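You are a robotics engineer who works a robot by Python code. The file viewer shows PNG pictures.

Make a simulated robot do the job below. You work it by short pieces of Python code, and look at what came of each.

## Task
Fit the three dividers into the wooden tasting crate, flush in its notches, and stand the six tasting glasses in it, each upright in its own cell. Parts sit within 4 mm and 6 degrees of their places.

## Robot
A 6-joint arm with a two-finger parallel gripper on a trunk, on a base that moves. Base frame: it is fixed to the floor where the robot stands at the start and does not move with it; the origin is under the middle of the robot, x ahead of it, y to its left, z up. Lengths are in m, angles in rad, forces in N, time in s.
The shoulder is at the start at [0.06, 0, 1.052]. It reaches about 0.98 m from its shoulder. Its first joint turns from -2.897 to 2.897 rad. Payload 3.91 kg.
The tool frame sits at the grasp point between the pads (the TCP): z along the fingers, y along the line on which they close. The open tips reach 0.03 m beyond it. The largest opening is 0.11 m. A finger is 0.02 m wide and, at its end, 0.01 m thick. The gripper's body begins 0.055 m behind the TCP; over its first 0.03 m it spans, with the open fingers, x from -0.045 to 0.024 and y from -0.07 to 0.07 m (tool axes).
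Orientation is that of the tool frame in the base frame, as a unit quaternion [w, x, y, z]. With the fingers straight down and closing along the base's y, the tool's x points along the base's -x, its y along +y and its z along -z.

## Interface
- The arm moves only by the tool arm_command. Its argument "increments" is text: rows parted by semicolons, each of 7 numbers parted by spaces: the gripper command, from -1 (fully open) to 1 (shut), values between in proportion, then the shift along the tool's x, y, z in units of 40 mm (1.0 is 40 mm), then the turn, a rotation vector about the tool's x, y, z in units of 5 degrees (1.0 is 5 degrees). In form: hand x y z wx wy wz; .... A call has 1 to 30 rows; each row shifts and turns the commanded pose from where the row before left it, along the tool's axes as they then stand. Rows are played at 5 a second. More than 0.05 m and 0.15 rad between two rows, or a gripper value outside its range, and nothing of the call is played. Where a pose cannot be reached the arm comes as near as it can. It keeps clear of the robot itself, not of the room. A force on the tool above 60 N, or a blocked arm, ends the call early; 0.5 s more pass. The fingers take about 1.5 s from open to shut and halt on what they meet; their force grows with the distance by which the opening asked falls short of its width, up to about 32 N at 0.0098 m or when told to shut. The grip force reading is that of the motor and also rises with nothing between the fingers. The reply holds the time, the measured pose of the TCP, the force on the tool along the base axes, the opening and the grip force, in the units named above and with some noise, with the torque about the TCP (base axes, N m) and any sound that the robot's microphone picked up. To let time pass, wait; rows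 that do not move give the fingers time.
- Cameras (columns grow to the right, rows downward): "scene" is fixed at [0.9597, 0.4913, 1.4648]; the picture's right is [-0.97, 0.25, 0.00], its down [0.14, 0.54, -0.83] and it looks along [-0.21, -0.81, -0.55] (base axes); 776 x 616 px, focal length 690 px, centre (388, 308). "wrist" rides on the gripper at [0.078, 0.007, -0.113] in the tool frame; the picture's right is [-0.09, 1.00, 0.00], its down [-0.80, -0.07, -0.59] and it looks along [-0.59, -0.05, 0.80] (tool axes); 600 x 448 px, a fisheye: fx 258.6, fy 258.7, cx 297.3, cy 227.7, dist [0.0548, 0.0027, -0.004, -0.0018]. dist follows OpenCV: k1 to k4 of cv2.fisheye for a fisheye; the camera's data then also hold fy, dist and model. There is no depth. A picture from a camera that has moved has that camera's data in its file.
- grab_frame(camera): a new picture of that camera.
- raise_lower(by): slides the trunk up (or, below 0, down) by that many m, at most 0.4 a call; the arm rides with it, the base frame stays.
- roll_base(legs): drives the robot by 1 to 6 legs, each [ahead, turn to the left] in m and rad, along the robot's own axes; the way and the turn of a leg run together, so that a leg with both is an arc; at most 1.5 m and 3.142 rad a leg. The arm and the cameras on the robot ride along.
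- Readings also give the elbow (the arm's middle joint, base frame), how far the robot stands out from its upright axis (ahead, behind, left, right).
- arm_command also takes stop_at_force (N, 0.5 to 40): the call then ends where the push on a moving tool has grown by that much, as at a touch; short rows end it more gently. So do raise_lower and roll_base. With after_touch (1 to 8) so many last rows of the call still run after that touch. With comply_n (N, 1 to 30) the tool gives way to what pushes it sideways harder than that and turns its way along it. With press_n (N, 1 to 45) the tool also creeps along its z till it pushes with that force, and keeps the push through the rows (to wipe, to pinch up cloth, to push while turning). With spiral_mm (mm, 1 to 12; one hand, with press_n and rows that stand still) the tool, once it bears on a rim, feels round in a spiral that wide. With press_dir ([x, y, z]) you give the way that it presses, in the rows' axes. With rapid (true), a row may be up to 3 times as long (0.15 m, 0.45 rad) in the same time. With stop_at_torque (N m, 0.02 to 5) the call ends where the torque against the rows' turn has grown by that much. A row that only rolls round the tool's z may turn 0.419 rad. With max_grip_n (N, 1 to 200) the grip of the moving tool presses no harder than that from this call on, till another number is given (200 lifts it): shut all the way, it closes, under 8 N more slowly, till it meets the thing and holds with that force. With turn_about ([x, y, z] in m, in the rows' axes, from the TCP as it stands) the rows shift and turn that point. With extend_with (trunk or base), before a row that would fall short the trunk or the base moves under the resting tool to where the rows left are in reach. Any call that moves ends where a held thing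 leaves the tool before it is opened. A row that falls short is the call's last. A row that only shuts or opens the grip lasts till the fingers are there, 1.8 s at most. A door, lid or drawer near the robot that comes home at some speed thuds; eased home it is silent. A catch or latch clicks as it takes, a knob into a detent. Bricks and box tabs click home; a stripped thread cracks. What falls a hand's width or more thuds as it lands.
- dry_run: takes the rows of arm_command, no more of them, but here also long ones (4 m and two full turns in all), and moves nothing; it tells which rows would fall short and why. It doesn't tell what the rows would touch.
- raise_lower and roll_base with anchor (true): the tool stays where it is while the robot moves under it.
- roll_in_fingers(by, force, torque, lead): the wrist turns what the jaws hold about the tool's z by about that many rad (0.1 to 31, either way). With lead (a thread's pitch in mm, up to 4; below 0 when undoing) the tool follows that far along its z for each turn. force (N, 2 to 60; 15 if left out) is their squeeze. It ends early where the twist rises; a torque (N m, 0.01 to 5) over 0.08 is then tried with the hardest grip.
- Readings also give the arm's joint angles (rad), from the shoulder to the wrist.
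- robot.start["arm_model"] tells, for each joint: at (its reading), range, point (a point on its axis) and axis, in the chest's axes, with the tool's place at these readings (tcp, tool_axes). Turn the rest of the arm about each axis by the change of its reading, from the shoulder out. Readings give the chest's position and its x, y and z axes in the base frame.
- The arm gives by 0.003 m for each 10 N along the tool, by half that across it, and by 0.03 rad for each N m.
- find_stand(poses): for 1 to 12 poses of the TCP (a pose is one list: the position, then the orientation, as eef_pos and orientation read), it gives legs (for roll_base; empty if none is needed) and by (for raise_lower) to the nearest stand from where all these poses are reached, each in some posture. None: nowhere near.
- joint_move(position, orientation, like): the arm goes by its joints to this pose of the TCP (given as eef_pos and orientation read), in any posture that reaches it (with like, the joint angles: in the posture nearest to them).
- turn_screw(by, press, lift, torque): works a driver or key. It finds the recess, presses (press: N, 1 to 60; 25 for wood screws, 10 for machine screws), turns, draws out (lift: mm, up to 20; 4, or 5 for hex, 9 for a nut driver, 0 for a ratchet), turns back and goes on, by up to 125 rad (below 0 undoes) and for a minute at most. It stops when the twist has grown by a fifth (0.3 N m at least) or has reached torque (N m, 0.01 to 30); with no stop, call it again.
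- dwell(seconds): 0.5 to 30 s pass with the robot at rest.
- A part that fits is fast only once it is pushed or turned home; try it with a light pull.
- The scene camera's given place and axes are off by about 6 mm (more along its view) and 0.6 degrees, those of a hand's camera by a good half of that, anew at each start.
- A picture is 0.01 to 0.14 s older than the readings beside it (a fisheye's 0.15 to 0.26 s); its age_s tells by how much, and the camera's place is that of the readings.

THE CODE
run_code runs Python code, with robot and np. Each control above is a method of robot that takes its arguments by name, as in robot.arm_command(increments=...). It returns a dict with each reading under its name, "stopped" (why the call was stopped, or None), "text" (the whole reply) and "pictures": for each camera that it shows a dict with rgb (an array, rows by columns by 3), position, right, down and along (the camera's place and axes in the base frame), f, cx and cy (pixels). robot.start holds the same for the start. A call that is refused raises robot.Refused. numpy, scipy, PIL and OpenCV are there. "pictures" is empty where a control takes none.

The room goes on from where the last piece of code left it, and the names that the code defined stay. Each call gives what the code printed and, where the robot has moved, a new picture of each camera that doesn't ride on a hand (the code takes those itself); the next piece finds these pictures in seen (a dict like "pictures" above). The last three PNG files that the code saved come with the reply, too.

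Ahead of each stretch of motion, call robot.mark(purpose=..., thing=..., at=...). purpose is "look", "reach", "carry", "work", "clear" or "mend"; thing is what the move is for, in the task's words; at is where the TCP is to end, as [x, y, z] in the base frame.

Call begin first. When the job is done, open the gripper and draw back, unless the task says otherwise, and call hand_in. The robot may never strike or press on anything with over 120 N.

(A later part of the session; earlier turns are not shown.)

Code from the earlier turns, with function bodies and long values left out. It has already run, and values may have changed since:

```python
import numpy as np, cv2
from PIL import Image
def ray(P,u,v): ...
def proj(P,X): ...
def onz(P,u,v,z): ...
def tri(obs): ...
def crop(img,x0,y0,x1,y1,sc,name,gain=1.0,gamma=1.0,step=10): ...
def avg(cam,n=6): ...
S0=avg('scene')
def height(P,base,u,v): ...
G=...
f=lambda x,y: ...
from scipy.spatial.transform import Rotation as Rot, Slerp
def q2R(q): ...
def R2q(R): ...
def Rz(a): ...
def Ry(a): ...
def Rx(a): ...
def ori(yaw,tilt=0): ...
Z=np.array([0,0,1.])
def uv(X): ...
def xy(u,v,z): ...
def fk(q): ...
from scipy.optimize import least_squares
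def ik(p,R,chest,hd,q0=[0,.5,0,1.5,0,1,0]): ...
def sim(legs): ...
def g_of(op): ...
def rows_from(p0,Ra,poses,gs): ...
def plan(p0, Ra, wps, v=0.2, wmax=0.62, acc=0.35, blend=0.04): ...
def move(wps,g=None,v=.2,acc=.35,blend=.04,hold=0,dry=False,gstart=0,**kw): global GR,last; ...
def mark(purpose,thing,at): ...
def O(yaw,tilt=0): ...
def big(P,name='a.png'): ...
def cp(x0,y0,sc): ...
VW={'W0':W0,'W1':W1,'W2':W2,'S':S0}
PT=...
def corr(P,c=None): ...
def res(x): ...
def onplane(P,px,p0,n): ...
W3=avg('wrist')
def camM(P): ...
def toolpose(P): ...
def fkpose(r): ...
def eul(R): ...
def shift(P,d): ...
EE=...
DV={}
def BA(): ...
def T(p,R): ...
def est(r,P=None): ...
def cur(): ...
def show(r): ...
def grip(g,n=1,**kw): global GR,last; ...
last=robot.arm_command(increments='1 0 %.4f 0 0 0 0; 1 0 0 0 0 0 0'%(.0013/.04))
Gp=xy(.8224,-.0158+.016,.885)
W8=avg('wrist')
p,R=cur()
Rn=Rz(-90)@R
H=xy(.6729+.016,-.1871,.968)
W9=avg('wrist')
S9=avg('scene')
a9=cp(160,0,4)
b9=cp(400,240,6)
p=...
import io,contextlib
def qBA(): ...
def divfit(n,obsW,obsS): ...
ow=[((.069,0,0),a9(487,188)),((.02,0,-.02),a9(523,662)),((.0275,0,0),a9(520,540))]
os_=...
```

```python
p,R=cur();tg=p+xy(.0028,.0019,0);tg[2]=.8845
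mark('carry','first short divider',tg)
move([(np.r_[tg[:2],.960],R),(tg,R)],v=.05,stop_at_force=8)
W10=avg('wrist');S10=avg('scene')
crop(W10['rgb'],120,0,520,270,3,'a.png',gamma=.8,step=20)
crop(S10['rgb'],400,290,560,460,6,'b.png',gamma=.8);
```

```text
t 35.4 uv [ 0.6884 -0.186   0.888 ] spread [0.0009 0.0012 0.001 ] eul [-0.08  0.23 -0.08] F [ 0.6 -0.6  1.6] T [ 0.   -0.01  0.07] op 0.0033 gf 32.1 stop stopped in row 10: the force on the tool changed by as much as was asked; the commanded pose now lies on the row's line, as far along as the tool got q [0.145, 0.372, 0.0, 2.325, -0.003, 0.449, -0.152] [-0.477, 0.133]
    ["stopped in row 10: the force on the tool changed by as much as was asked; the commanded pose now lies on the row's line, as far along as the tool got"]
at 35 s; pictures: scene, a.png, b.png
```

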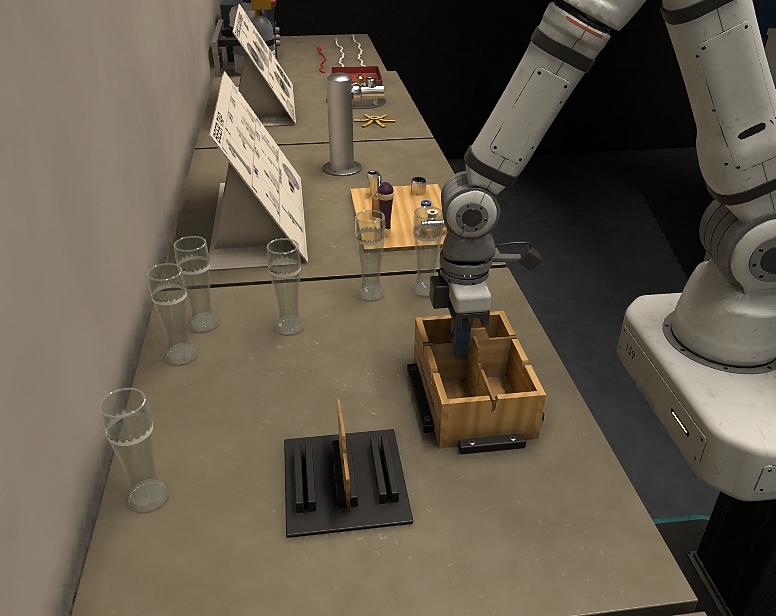

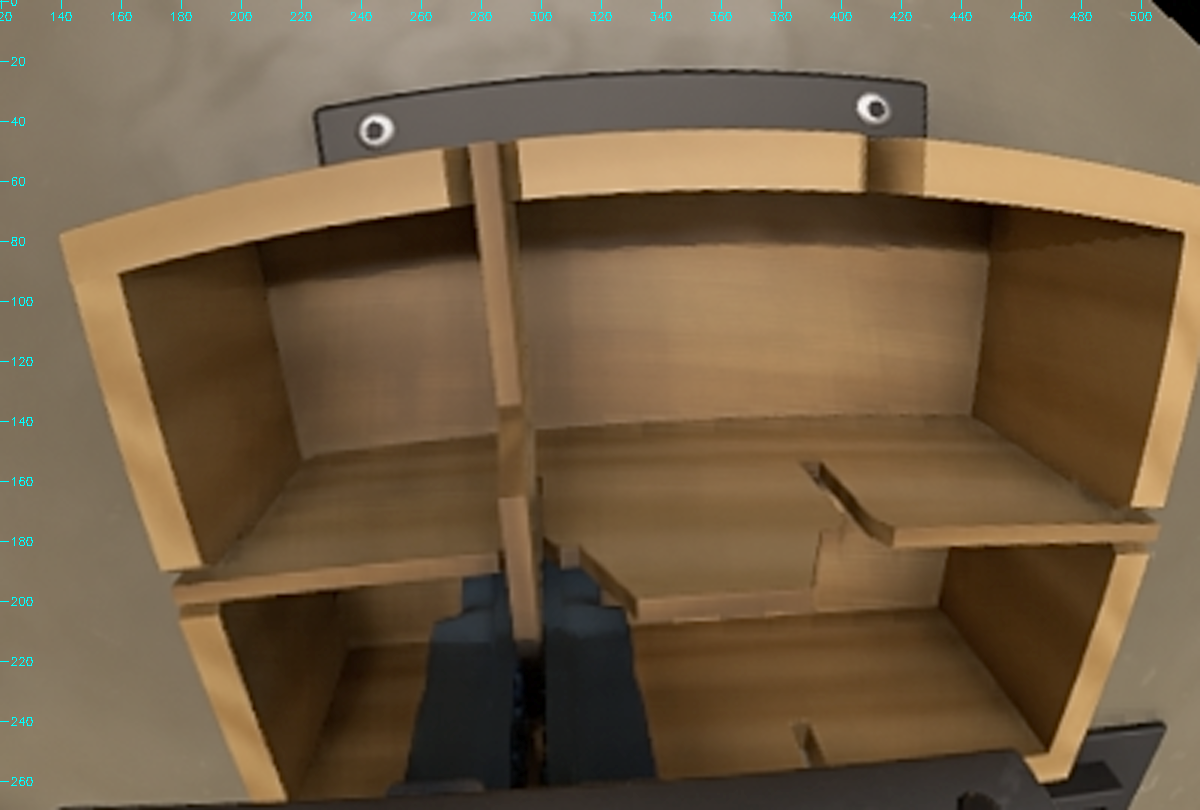

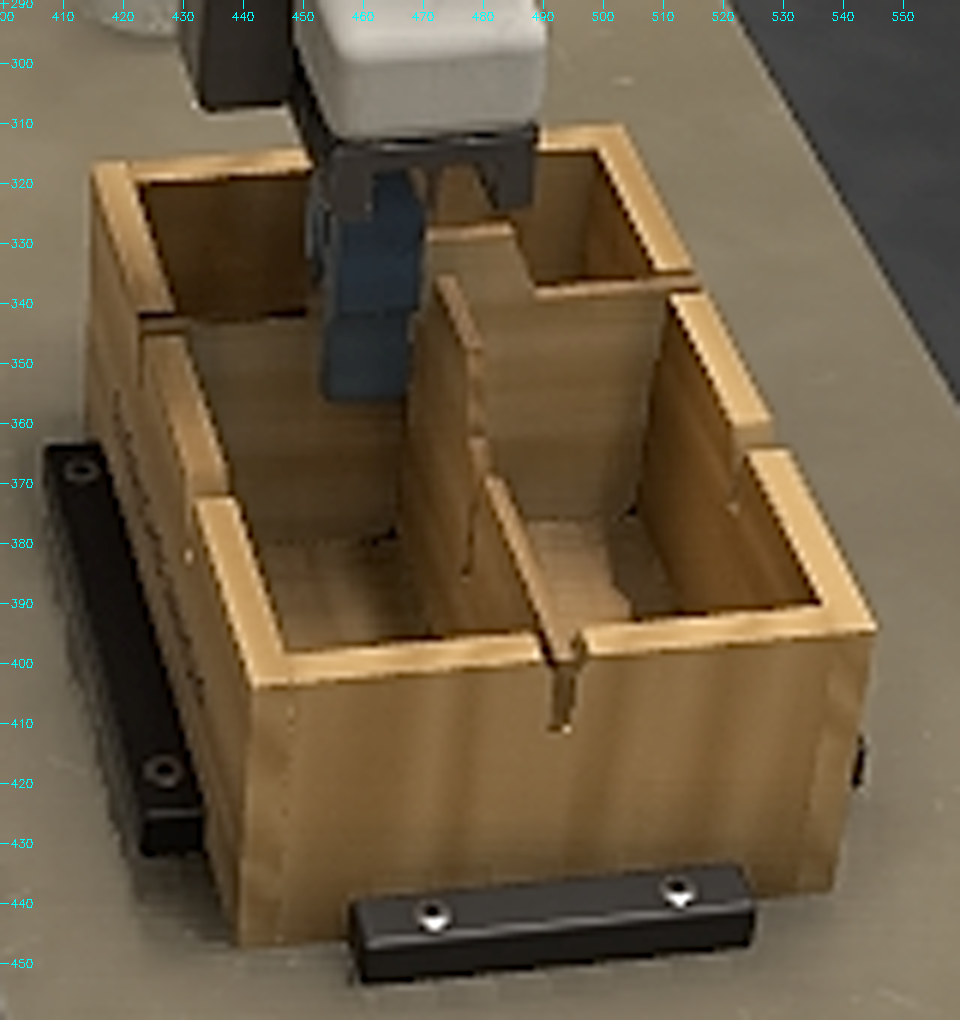

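```python
p,R=cur()
mark('clear','first short divider',p)
grip(g_of(.028))
Gp=xy(.8724,-.0156+.016,.885)
mark('reach','second short divider',Gp)
move([(np.r_[p[:2],.96],R),(np.r_[Gp[:2],.96],O(90.2)),(Gp,O(90.2))],v=.2,blend=.025)
W11=avg('wrist');EE['W11']=np.array(last['eef_pos'])
crop(W11['rgb'],120,0,480,270,3,'a.png',gamma=.7,step=20);
```

```text
t 36.1 uv [ 0.6888 -0.186   0.8877] spread [0.0009 0.001  0.0009] eul [-0.08  0.2  -0.08] F [-0.4 -0.4  0.5] T [-0.02 -0.    0.01] op 0.0281 gf 0.0 stop None q [0.145, 0.374, 0.0, 2.323, -0.003, 0.447, -0.152] [-0.477, 0.133]
    ['mean force: [-0.03, -0.02, 0.38]']
t 40.5 uv [0.8742 0.0021 0.8843] spread [0.0016 0.0024 0.0014] eul [ 9.054e+01  1.300e-01 -9.000e-02] F [ 0.1 -0.9  0. ] T [-0.02  0.03  0.03] op 0.0281 gf 0.1 stop None q [-0.243, 0.702, 0.0, 1.682, -0.003, 0.757, -1.347] [-0.477, 0.133]
at 41 s; pictures: scene, a.png
```

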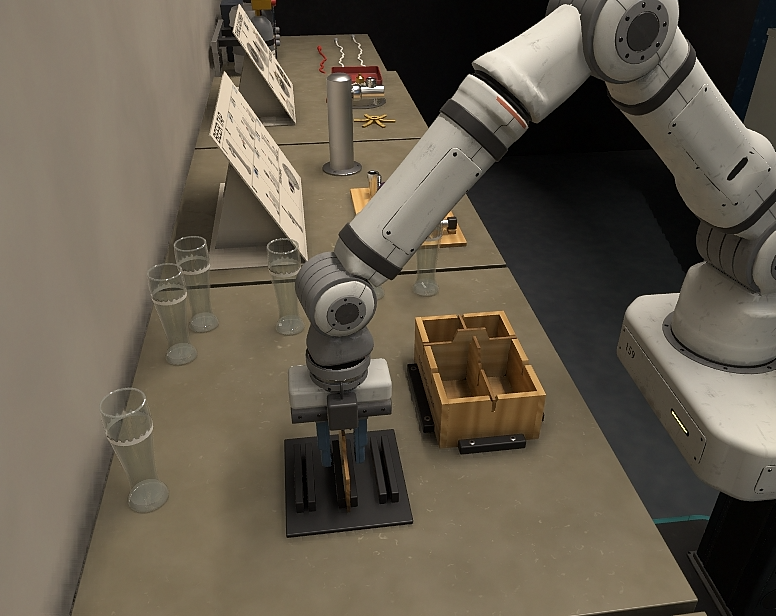

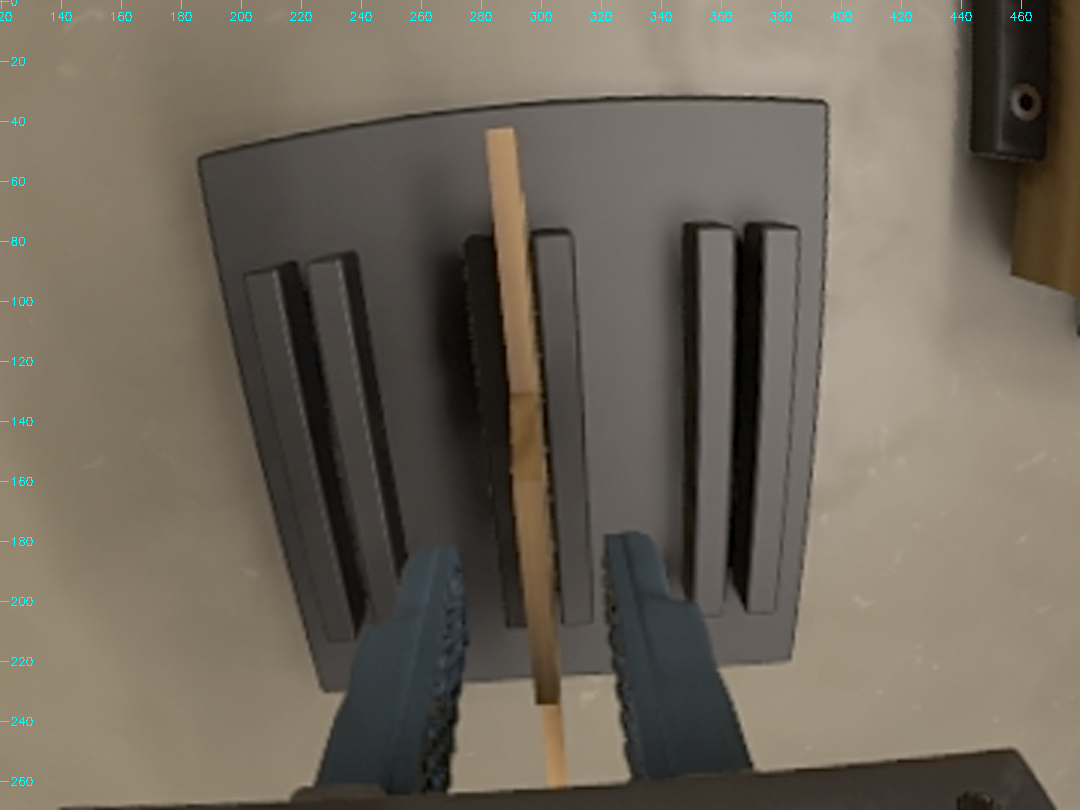

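```python
last=robot.arm_command(increments='1 0 %.4f 0 0 0 0; 1 0 0 0 0 0 0'%(.0015/.04));GR=1.;show(last)
p,R=cur()
Rn=Rz(-90.25)@R
H=xy(.6732+.0175+.001,-.1250,.969)
mark('carry','second short divider',H)
move([(np.r_[p[:2],1.008],R),(np.r_[H[:2],1.008],Rn),(H,Rn)],v=.2,blend=.025)
W12=avg('wrist');S12=avg('scene');EE['W12']=np.array(last['eef_pos'])
crop(W12['rgb'],100,0,420,240,4,'a.png',gamma=.8)
crop(S12['rgb'],400,260,560,440,6,'b.png',gamma=.8);
```

```text
t 41.1 uv [0.872  0.0024 0.8843] spread [0.0022 0.0023 0.001 ] eul [ 9.05e+01  1.30e-01 -7.00e-02] F [-0.2 -0.3  0.4] T [-0.02  0.02  0.01] op 0.0039 gf 21.7 stop None q [-0.243, 0.698, 0.0, 1.691, -0.003, 0.752, -1.347] [-0.477, 0.133]
t 45.6 uv [ 0.6904 -0.1259  0.9696] spread [0.0006 0.0008 0.0002] eul [0.24 0.23 0.05] F [-0.1  0.7  0.1] T [-0.02 -0.02 -0.01] op 0.0035 gf 31.7 stop None q [-0.014, 0.182, 0.0, 2.279, 0.002, 0.684, -0.003] [-0.477, 0.133]
at 46 s; pictures: scene, a.png, b.png
```

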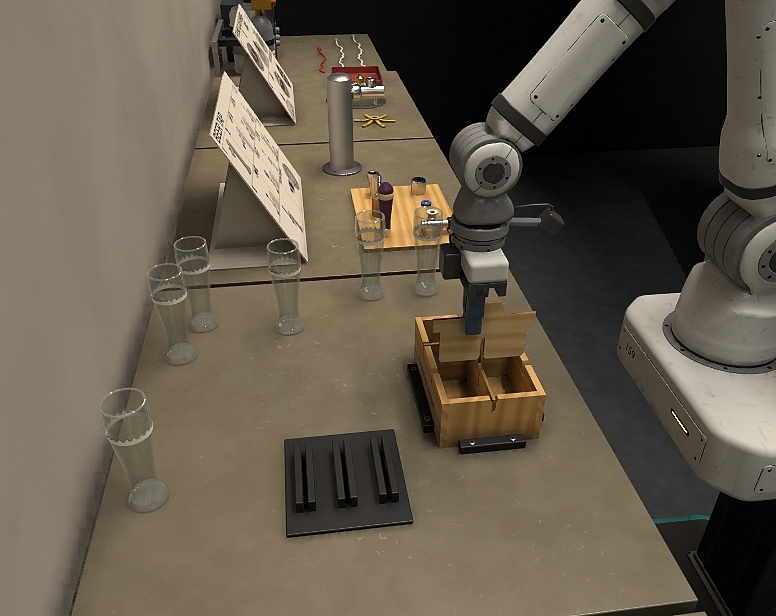

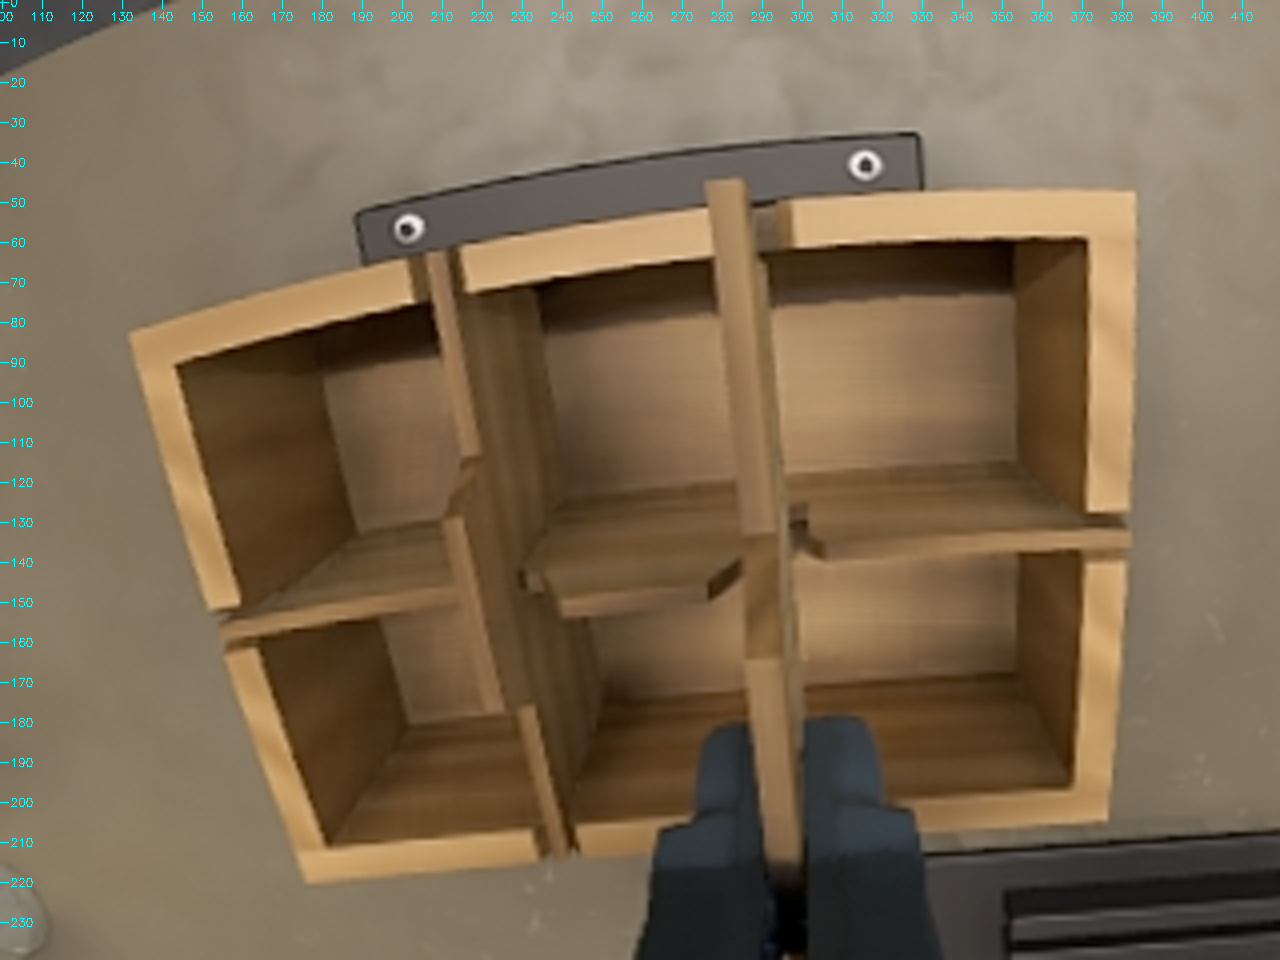

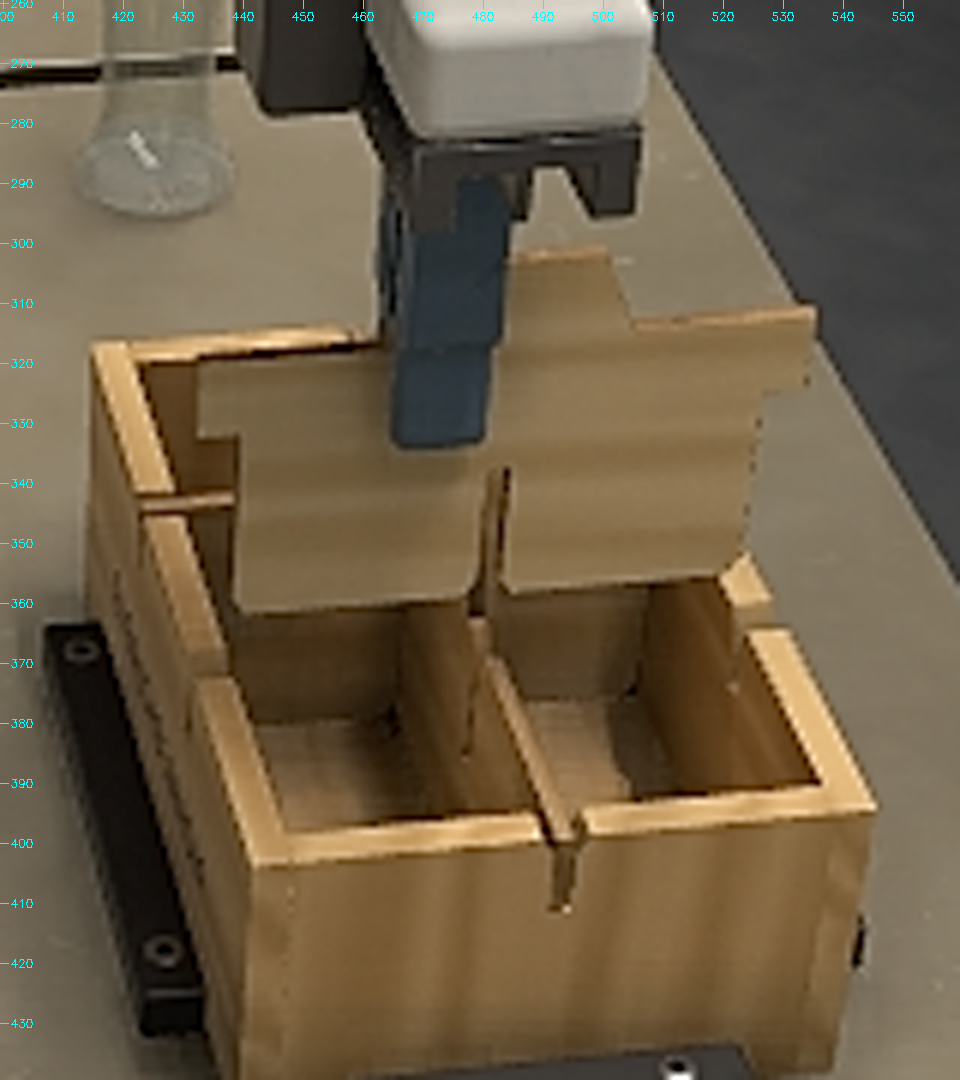

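```python
a12=cp(100,0,4);b12=cp(400,260,6);VW['W12']=W12
for k,p in {'c--':a12(128,335),'c-+':a12(1137,192),'c++':a12(1108,819),'c+-':a12(305,884),'i--':a12(174,365),'i-+':a12(1088,238),'i++':a12(1073,786),'i+-':a12(327,847)}.items(): PT[k]['W12']=p
XX=qBA()
ow=[((.069,0,0),a12(724,180)),((.02,0,-.02),a12(763,658)),((.0275,0,0),a12(759,533))]
os_=[((.069,0,0),b12(816,309)),((-.069,0,0),b12(197,358)),((-.069,.002,.02),b12(199,439)),((.069,.002,.02),b12(808,390)),((.02,0,-.02),b12(606,249)),((0,.002,.035),b12(499,467))]
divfit('W12',ow,os_);
print('long slots',[uv(onz(corr(shift(W12,DV['W12'])),*a12(*p),.8765)).round(4) for p in [(825,550),(1129,538),(221,631),(792,220),(438,250),(563,855)]])
```

```text
[-0.0009 -0.0002  0.0003  0.0028  0.0031 -0.0004 -0.0036  0.0037 -0.0024
  0.0047 -0.0015 -0.0031 -0.0004  0.0009 -0.0001] 0.7097157120405923 56.44979702571584
W0 [ 0.2812 -0.3728  1.0656] [6.51 0.03 0.02]
W1 [ 0.4931 -0.5312  1.065 ] [-0.7   0.27 -0.06]
W2 [ 0.7334 -0.1351  1.0408] [ 2.499e+01  3.000e-01 -2.000e-02]
W3 [ 0.9176 -0.017   0.9547] [ 8.97e+01 -2.80e-01 -1.00e-02]
W4 [ 0.9239 -0.0145  0.8848] [90.22  0.25  0.  ]
W6 [ 0.6719 -0.1556  0.9651] [9.021e+01 1.900e-01 5.000e-02]
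W9 [ 0.6865 -0.1878  0.9671] [ 0.26  0.29 -0.01]
W12 [ 0.69   -0.1271  0.9692] [0.18 0.26 0.1 ]
c++ [ 0.7414 -0.0554  0.8764]
c-+ [ 0.6036 -0.0562  0.8765]
c+- [ 0.7421 -0.2557  0.877 ]
c-- [ 0.6048 -0.2562  0.8767]
cb++ [ 0.7418 -0.0558  0.7991]
[ 0.0004 -0.0004  0.0004] [0.28 0.16 0.23] [ 0.4  0.4 -0.5 -1.6  0.2  2.  -0.3 -0.3  1.1  0.2 -0.1 -0.   0.  -0.9
  0.4  0.1  0.9  0.5  0.  -0.4  0.   0.5  0.   0.4]
slot [ 0.6731 -0.1278  0.8886]
top [ 0.6736 -0.1275  0.9586]
near [ 0.6046 -0.1275  0.9591]
far [ 0.7426 -0.1276  0.9581]
long slots [array([ 0.6725, -0.1187,  0.8765]), array([ 0.6728, -0.0558,  0.8765]), array([ 0.6733, -0.2543,  0.8765]), array([ 0.6077, -0.1201,  0.8765]), array([ 0.6041, -0.1861,  0.8765]), array([ 0.7405, -0.1859,  0.8765])]
at 46 s; pictures: none, as the robot has not moved
```

```python
p,R=cur();tg=p+xy(-.0002,.0029,0);tg[2]=.884
mark('carry','second short divider',tg)
move([(np.r_[tg[:2],.962],R),(tg,R)],v=.05,stop_at_force=8)
W13=avg('wrist');S13=avg('scene')
crop(W13['rgb'],60,0,460,270,3,'a.png',gamma=.8,step=20)
crop(S13['rgb'],400,290,560,460,6,'b.png',gamma=.8);
```

```text
t 49.8 uv [ 0.6902 -0.123   0.8868] spread [0.0004 0.0004 0.0006] eul [ 0.28  0.22 -0.02] F [-0.9 -4.3  1.6] T [-0.04 -0.   -0.01] op 0.0035 gf 31.5 stop stopped in row 10: the force on the tool changed by as much as was asked; the commanded pose now lies on the row's line, as far along as the tool got q [-0.023, 0.372, 0.0, 2.332, -0.002, 0.442, 0.007] [-0.477, 0.133]
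    ["stopped in row 10: the force on the tool changed by as much as was asked; the commanded pose now lies on the row's line, as far along as the tool got"]
at 50 s; pictures: scene, a.png, b.png
```

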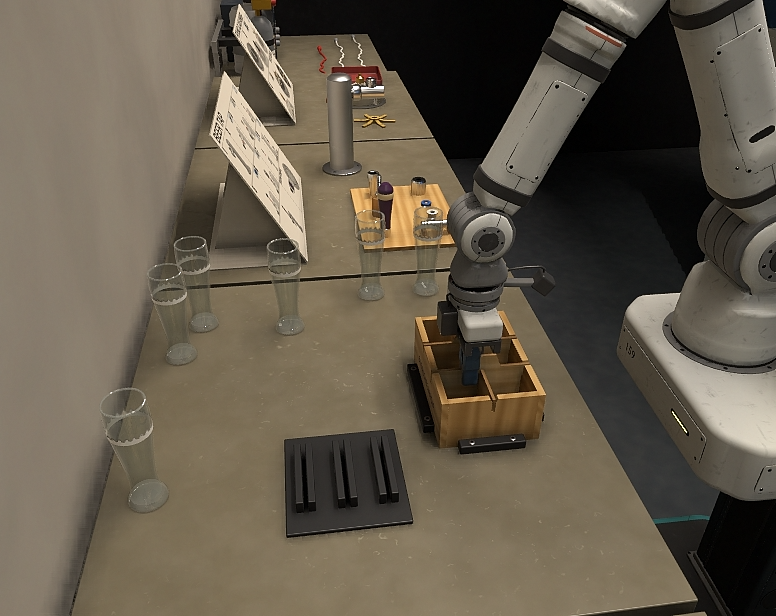

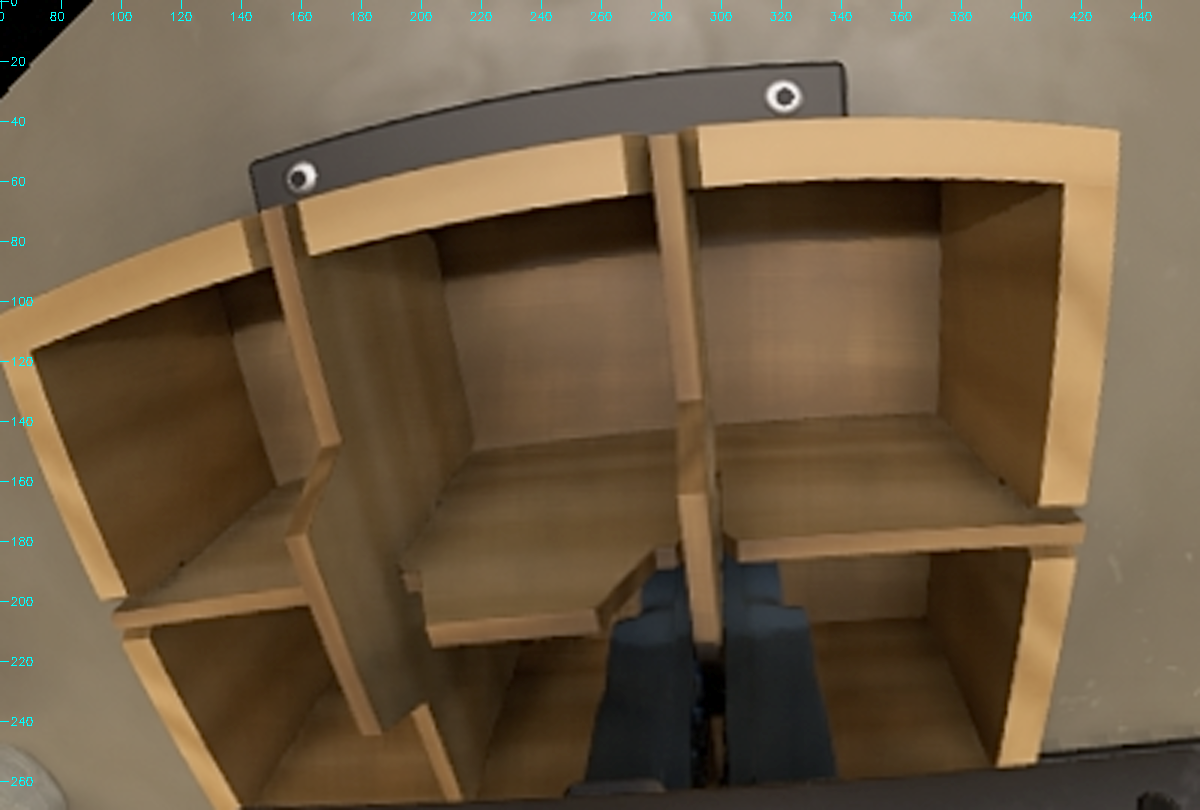

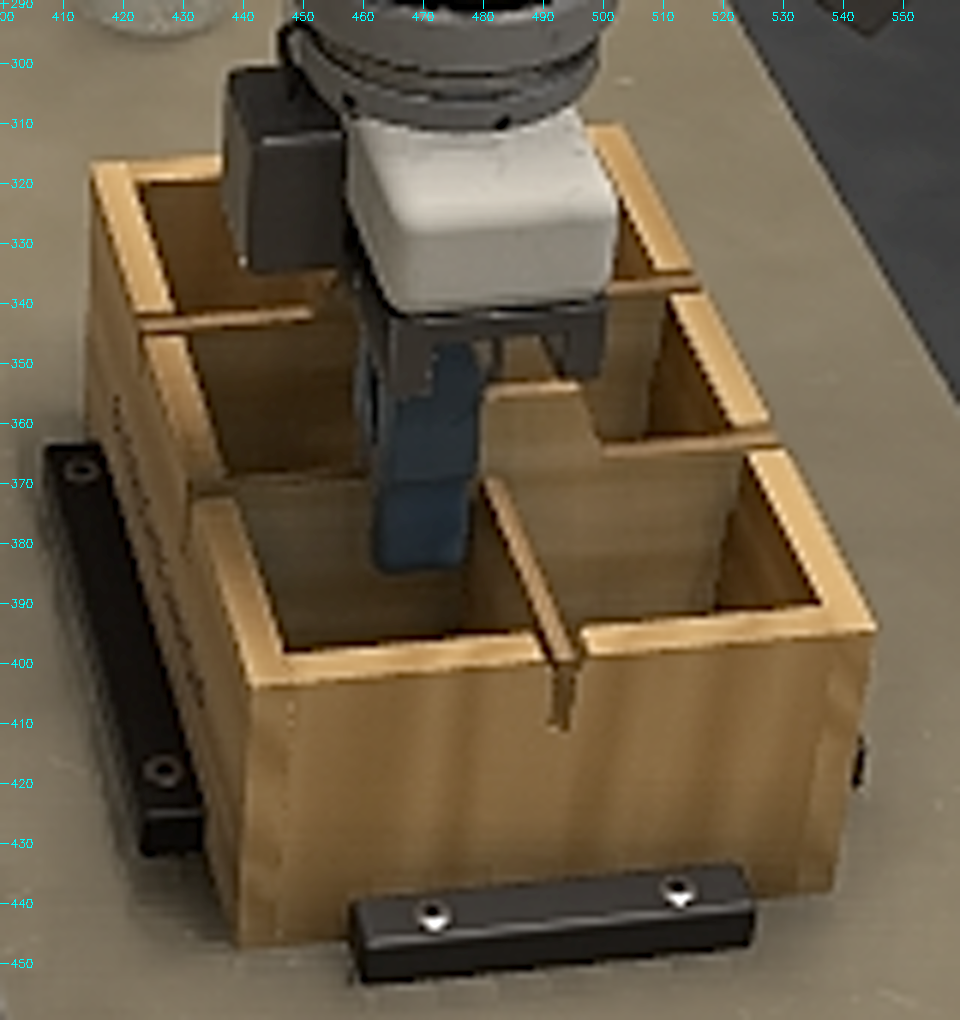

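```python
Sc=corr(S0);cv=lambda n:corr(shift(VW[n],DV[n]))
h=lambda X,Y:(X/2-.5,Y/2-.5)
print('rim6',(lambda r:(uv(r[0]).round(4),r[1]))(tri([(Sc,122.3,402),(cv('W3'),*h(96,471))])))
print('rim3',(lambda r:(uv(r[0]).round(4),r[1]))(tri([(Sc,282,245),(cv('W2'),*h(162,505))])))
print('rim4',(lambda r:(uv(r[0]).round(4),r[1]))(tri([(Sc,189.5,242.5),(cv('W2'),*h(173,611))])))
for k,n,px in [(6,'W3',(268,318)),(1,'W2',(191,75)),(2,'W2',(181,207)),(3,'W2',(264,392)),(4,'W2',(247,501))]:
    print('base',k,(lambda r:(uv(r[0]).round(4),r[1]))(tri([(Sc,*G[k][0]),(cv(n),*h(*px))])))
from scipy.ndimage import map_coordinates,gaussian_filter
from scipy.optimize import minimize
th=np.linspace(0,2*np.pi,120,endpoint=False)
def circ(c,r,Rm=np.eye(3)): return np.array(c)+r*np.stack([np.cos(th),np.sin(th),0*th],1)@Rm.T
def ridge(img):
    g=img.astype(float).mean(2);return np.clip(gaussian_filter(g,.7)-gaussian_filter(g,2.),-8,8)
def score(P,rd,X):
    q=proj(P,X);return map_coordinates(rd,[q[:,1],q[:,0]],order=1).mean()
rS=ridge(S0['rgb'])
for k,n in [(6,'W3'),(3,'W2'),(4,'W2')]:
    c0=onz(Sc,*G[k][1],.955);rW=ridge(VW[n]['rgb']);P=cv(n)
    best=min((minimize(lambda x:-score(Sc,rS,circ(c0+x[:3]*.001,x[3]*.001))-score(P,rW,circ(c0+x[:3]*.001,x[3]*.001)),np.r_[np.random.randn(3)*1.5,22.5],method='Nelder-Mead') for _ in range(8)),key=lambda r:r.fun)
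    print(k,uv(c0+best.x[:3]*.001).round(4),best.x[3].round(2),best.fun)
crop(W3['rgb'],15,130,165,270,7,'a.png',gamma=.8);
```

```text
rim6 (array([ 1.115 , -0.0207,  0.9516]), [array([0.4, 0.5]), array([-0.8,  0.1])])
rim3 (array([ 0.9352, -0.3678,  0.9528]), [array([0.2, 0.6]), array([-0.6,  0.5])])
rim4 (array([ 1.0792, -0.3959,  0.9519]), [array([0.3, 1. ]), array([-0.7,  0.6])])
base 6 (array([ 1.1154, -0.019 ,  0.7998]), [array([-0.2, -0.1]), array([ 0.2, -0. ])])
base 1 (array([ 0.6874, -0.4565,  0.7989]), [array([-0.4, -0.2]), array([ 0.4, -0.4])])
base 2 (array([ 0.7888, -0.4535,  0.8005]), [array([-0.2, -0.2]), array([ 0.2, -0.2])])
base 3 (array([ 0.9358, -0.3674,  0.8007]), [array([-0.2, -0.2]), array([ 0.2, -0.2])])
base 4 (array([ 1.0795, -0.3943,  0.8019]), [array([-0.2, -0.3]), array([ 0.2, -0.2])])
6 [ 1.1149 -0.0199  0.9531] 23.64 -13.180619452964926
3 [ 0.9333 -0.366   0.9543] 24.19 -13.638917109409846
4 [ 1.0793 -0.3949  0.9533] 23.76 -12.779212568221329
at 50 s; pictures: a.png
```

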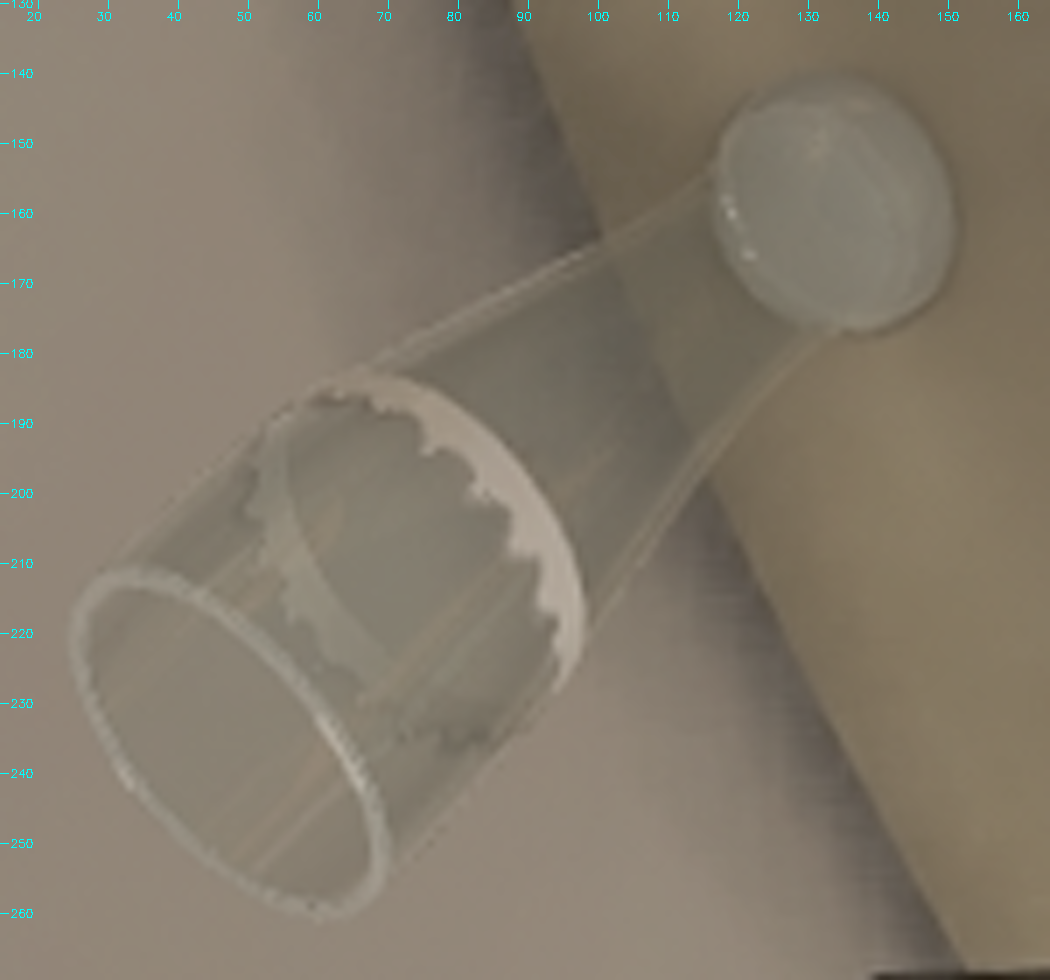

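```python
ag=cp(15,130,7);P=cv('W3');c=xy(1.115,-.0198,0)
for px in [(110,570),(180,500),(250,430),(310,392),(370,362),(450,315),(600,238),(700,177),(745,105),(378,885),(450,810),(510,745),(560,685),(590,635),(640,560),(720,445),(800,355),(925,305)]:
    r_=ray(P,*ag(*px));t=((c-P['position'])[:2]@r_[:2])/(r_[:2]@r_[:2]);X=P['position']+t*r_;print(round(X[2],4),round(np.linalg.norm((X-c)[:2]),4))
GP={}
for k in G:
    c0=onz(Sc,*G[k][1],.9535)
    best=min((minimize(lambda x:-score(Sc,rS,circ(c0+np.r_[x,0]*.001,.0238)),np.random.randn(2)*1.5,method='Nelder-Mead') for _ in range(6)),key=lambda r:r.fun)
    GP[k]=uv(c0+np.r_[best.x,0]*.001);print(k,GP[k].round(4),round(best.fun,1),uv(onz(Sc,*G[k][0],.8005)).round(4))
print('wall',uv(onz(Sc,152,310,.799)),uv(onz(Sc,70.5,612,.799)),uv(onz(P,*ag(525,10),.799)),uv(onz(P,*ag(965,975),.799)))
```

```text
0.9498 0.0241
0.9366 0.0249
0.9227 0.0261
0.9119 0.0251
0.9011 0.0234
0.8851 0.0219
0.8523 0.0179
0.8259 0.0165
0.8074 0.0222
0.9514 0.0239
0.937 0.0249
0.9239 0.0253
0.9116 0.0251
0.9021 0.0236
0.8864 0.0215
0.8593 0.018
0.8326 0.0164
0.801 0.0247
1 [ 0.675  -0.4392  0.9535] -3.2 [ 0.6874 -0.4532  0.8005]
2 [ 0.7877 -0.4575  0.9535] -3.7 [ 0.7885 -0.4529  0.8005]
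3 [ 0.9334 -0.3675  0.9535] -5.4 [ 0.9355 -0.3671  0.8005]
4 [ 1.0791 -0.3939  0.9535] -7.9 [ 1.0795 -0.3954  0.8005]
5 [ 1.1068 -0.3091  0.9535] -7.3 [ 1.1072 -0.3089  0.8005]
6 [ 1.1148 -0.0196  0.9535] -7.2 [ 1.1149 -0.0182  0.8005]
wall [ 1.17227709 -0.45044274  0.799     ] [1.17225316 0.12918054 0.799     ] [ 1.16849088 -0.06707089  0.799     ] [1.17239971 0.16515833 0.799     ]
at 50 s; pictures: none, as the robot has not moved
```

```python
GP={1:(.6874,-.4555),2:(.7885,-.4535),3:(.9348,-.3671),4:(1.0792,-.3945),5:(1.107,-.309),6:(1.115,-.0196)}
def cell(i,j): # i=-1 near,+1 far ; j=-1 right,0,+1 left
    return np.array([.6729,-.1558])+(Rz(.25)[:2,:2]@np.array([.031*i,.0618*j]))
p,R=cur()
mark('clear','second short divider',p)
grip(g_of(.028))
Gp=xy(*GP[3],.93)
mark('reach','first tasting glass',Gp)
move([(np.r_[p[:2],1.025],R),(np.r_[Gp[:2],1.025],O(0)),(Gp,O(0))],v=.2,blend=.04,g=g_of(.078),gstart=4)
WG=avg('wrist');SG=avg('scene')
def draw(im,P,X,x0,y0,sc,col=(255,0,0)):
    for q in proj(P,X): cv2.circle(im,(int(round((q[0]-x0+.5)*sc)),int(round((q[1]-y0+.5)*sc))),1,col,-1)
def gover(P,base,box,sc,name,Rm=np.eye(3),extra=None):
    im=crop(P['rgb'],*box,sc,name,gamma=.75,step=20)
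    for z,r in [(.001,.0245),(.1545,.0238)]: draw(im,P,circ(base+Rm@Z*z,r,Rm)[::4],box[0],box[1],sc)
    if extra is not None: draw(im,P,extra,box[0],box[1],sc,(0,255,0))
    Image.fromarray(im).save(name)
gover(corr(WG),xy(*GP[3],.799),(190,90,410,280),5,'a.png')
crop(SG['rgb'],400,290,560,460,6,'b.png',gamma=.8);
```

```text
t 51.0 uv [ 0.6904 -0.1232  0.8866] spread [0.0007 0.0003 0.0007] eul [0.24 0.19 0.03] F [ 0.3 -0.2 -0.1] T [ 0.04  0.   -0.03] op 0.0285 gf 0.2 stop None q [-0.021, 0.372, 0.0, 2.332, 0.002, 0.44, 0.003] [-0.477, 0.133]
    ['mean force: [0.24, -0.21, 0.48]']
t 55.2 uv [ 0.9351 -0.3662  0.9297] spread [0.0005 0.0003 0.0015] eul [-0.09  0.01  0.23] F [ 0.3  0.3 -0.7] T [ 0.04 -0.04  0.01] op 0.0779 gf 0.1 stop None q [0.361, 0.838, 0.0, 1.267, 0.005, 1.038, -0.374] [-0.477, 0.133]
at 55 s; pictures: scene, a.png, b.png
```

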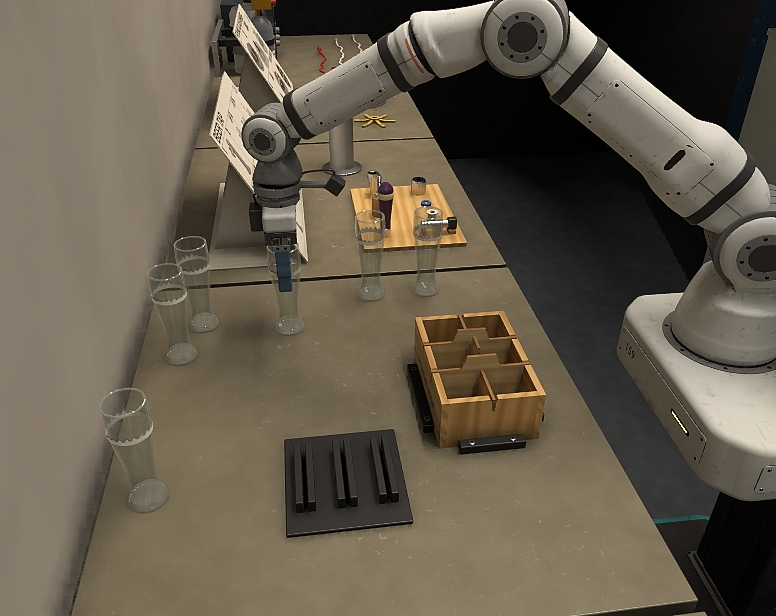

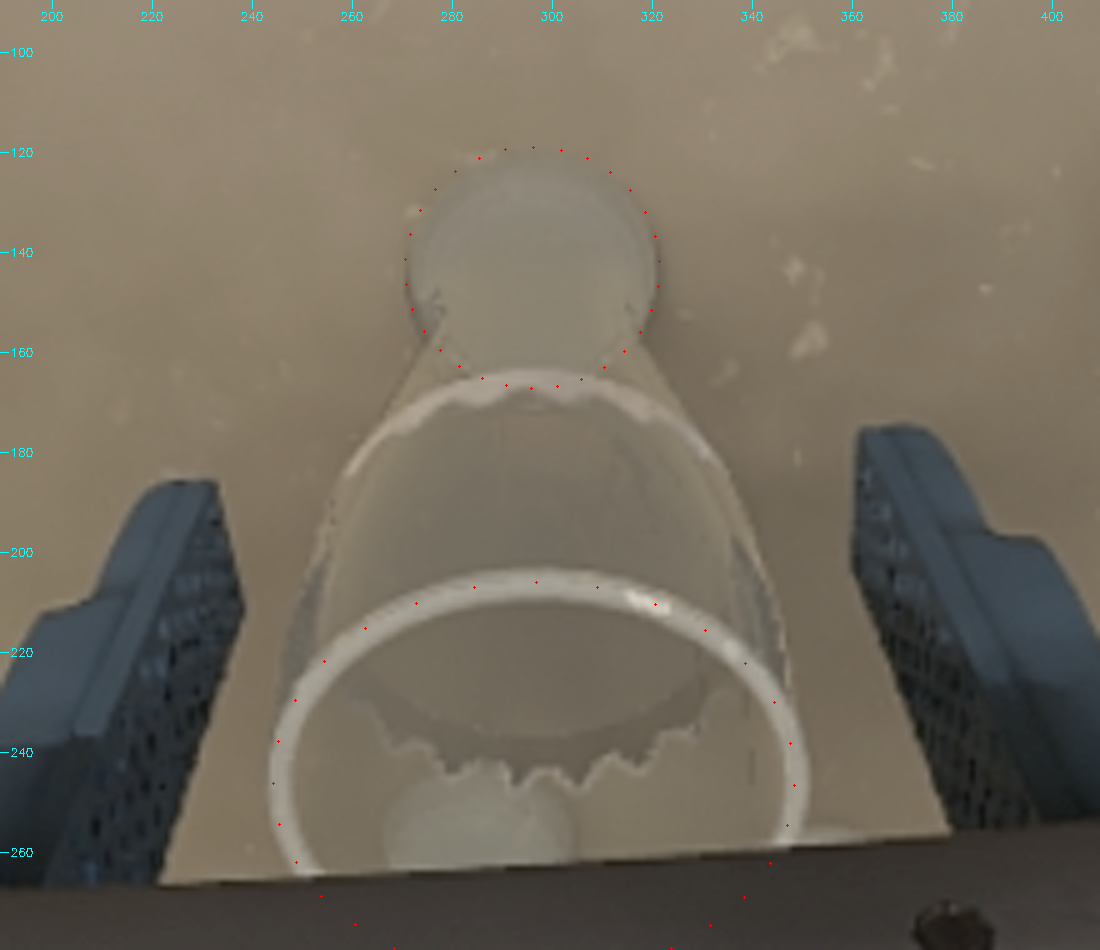

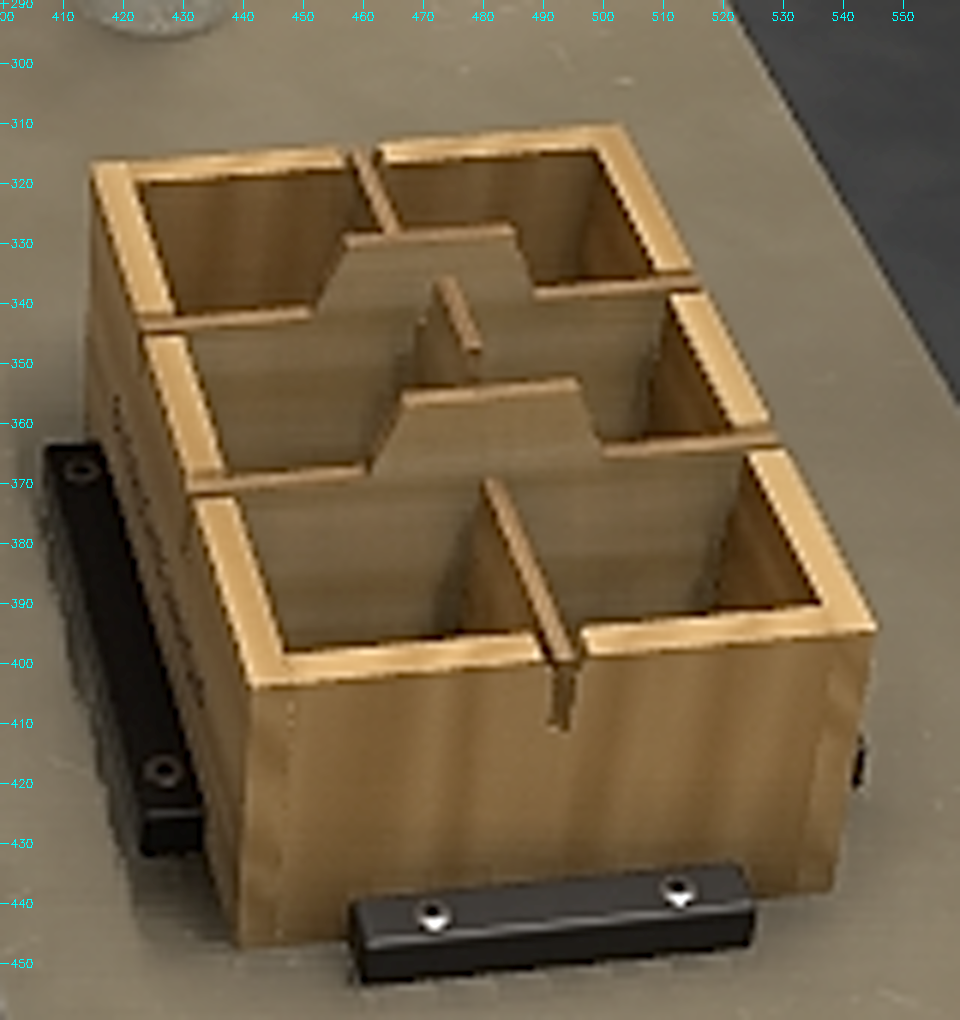

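```python
grip(1,max_grip_n=12)
assert .045<last['opening']<.054
p,R=cur();Pg=p;Rg=R
H=xy(*cell(-1,1),1.038)
mark('carry','first tasting glass',H)
move([(np.r_[p[:2],1.065],R),(np.r_[H[:2],1.065],O(0)),(H,O(0))],v=.2,blend=.05)
WH=avg('wrist');SH=avg('scene')
def crate_pts():
    out=[]
    for a,b in [('c++','c+-'),('c+-','c--'),('c--','c-+'),('c-+','c++'),('i++','i+-'),('i+-','i--'),('i--','i-+'),('i-+','i++')]:
        out+=[xy(*(XX[a]+(XX[b]-XX[a])*t)) for t in np.linspace(0,1,12)]
    return np.array(out)
def hover_pics(WH,SH,off=np.zeros(3)):
    pc,Rc=toolpose(WH)
    gover(corr(WH),pc-Z*(Pg[2]-.799)+off,(170,40,430,280),4,'a.png',extra=crate_pts())
    gover(corr(SH),pc-Z*(Pg[2]-.799)+off,(390,220,570,460),4,'b.png',extra=crate_pts())
    print('cam-derived',uv(pc).round(4))
hover_pics(WH,SH);print(cell(-1,1))
```

```text
t 57.9 uv [ 0.9351 -0.3662  0.9295] spread [0.0006 0.0006 0.0009] eul [-0.11  0.14  0.21] F [-0.2 -0.  -0.1] T [-0.02  0.04  0.01] op 0.0498 gf 10.7 stop None q [0.361, 0.84, 0.0, 1.265, 0.003, 1.04, -0.372] [-0.477, 0.133]
    ['mean force: [0.0, -0.07, 0.05]']
t 61.7 uv [ 0.6384 -0.0941  1.0377] spread [0.0007 0.0027 0.0013] eul [-0.14  0.04  0.11] F [ 0.3  0.2 -1.6] T [ 0.01  0.01 -0.02] op 0.0498 gf 9.6 stop None q [-0.113, -0.061, 0.0, 2.334, 0.003, 0.869, 0.103] [-0.477, 0.133]
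cam-derived [ 0.6388 -0.0955  1.0371]
[ 0.64163064 -0.09413585]
at 62 s; pictures: scene, a.png, b.png
```

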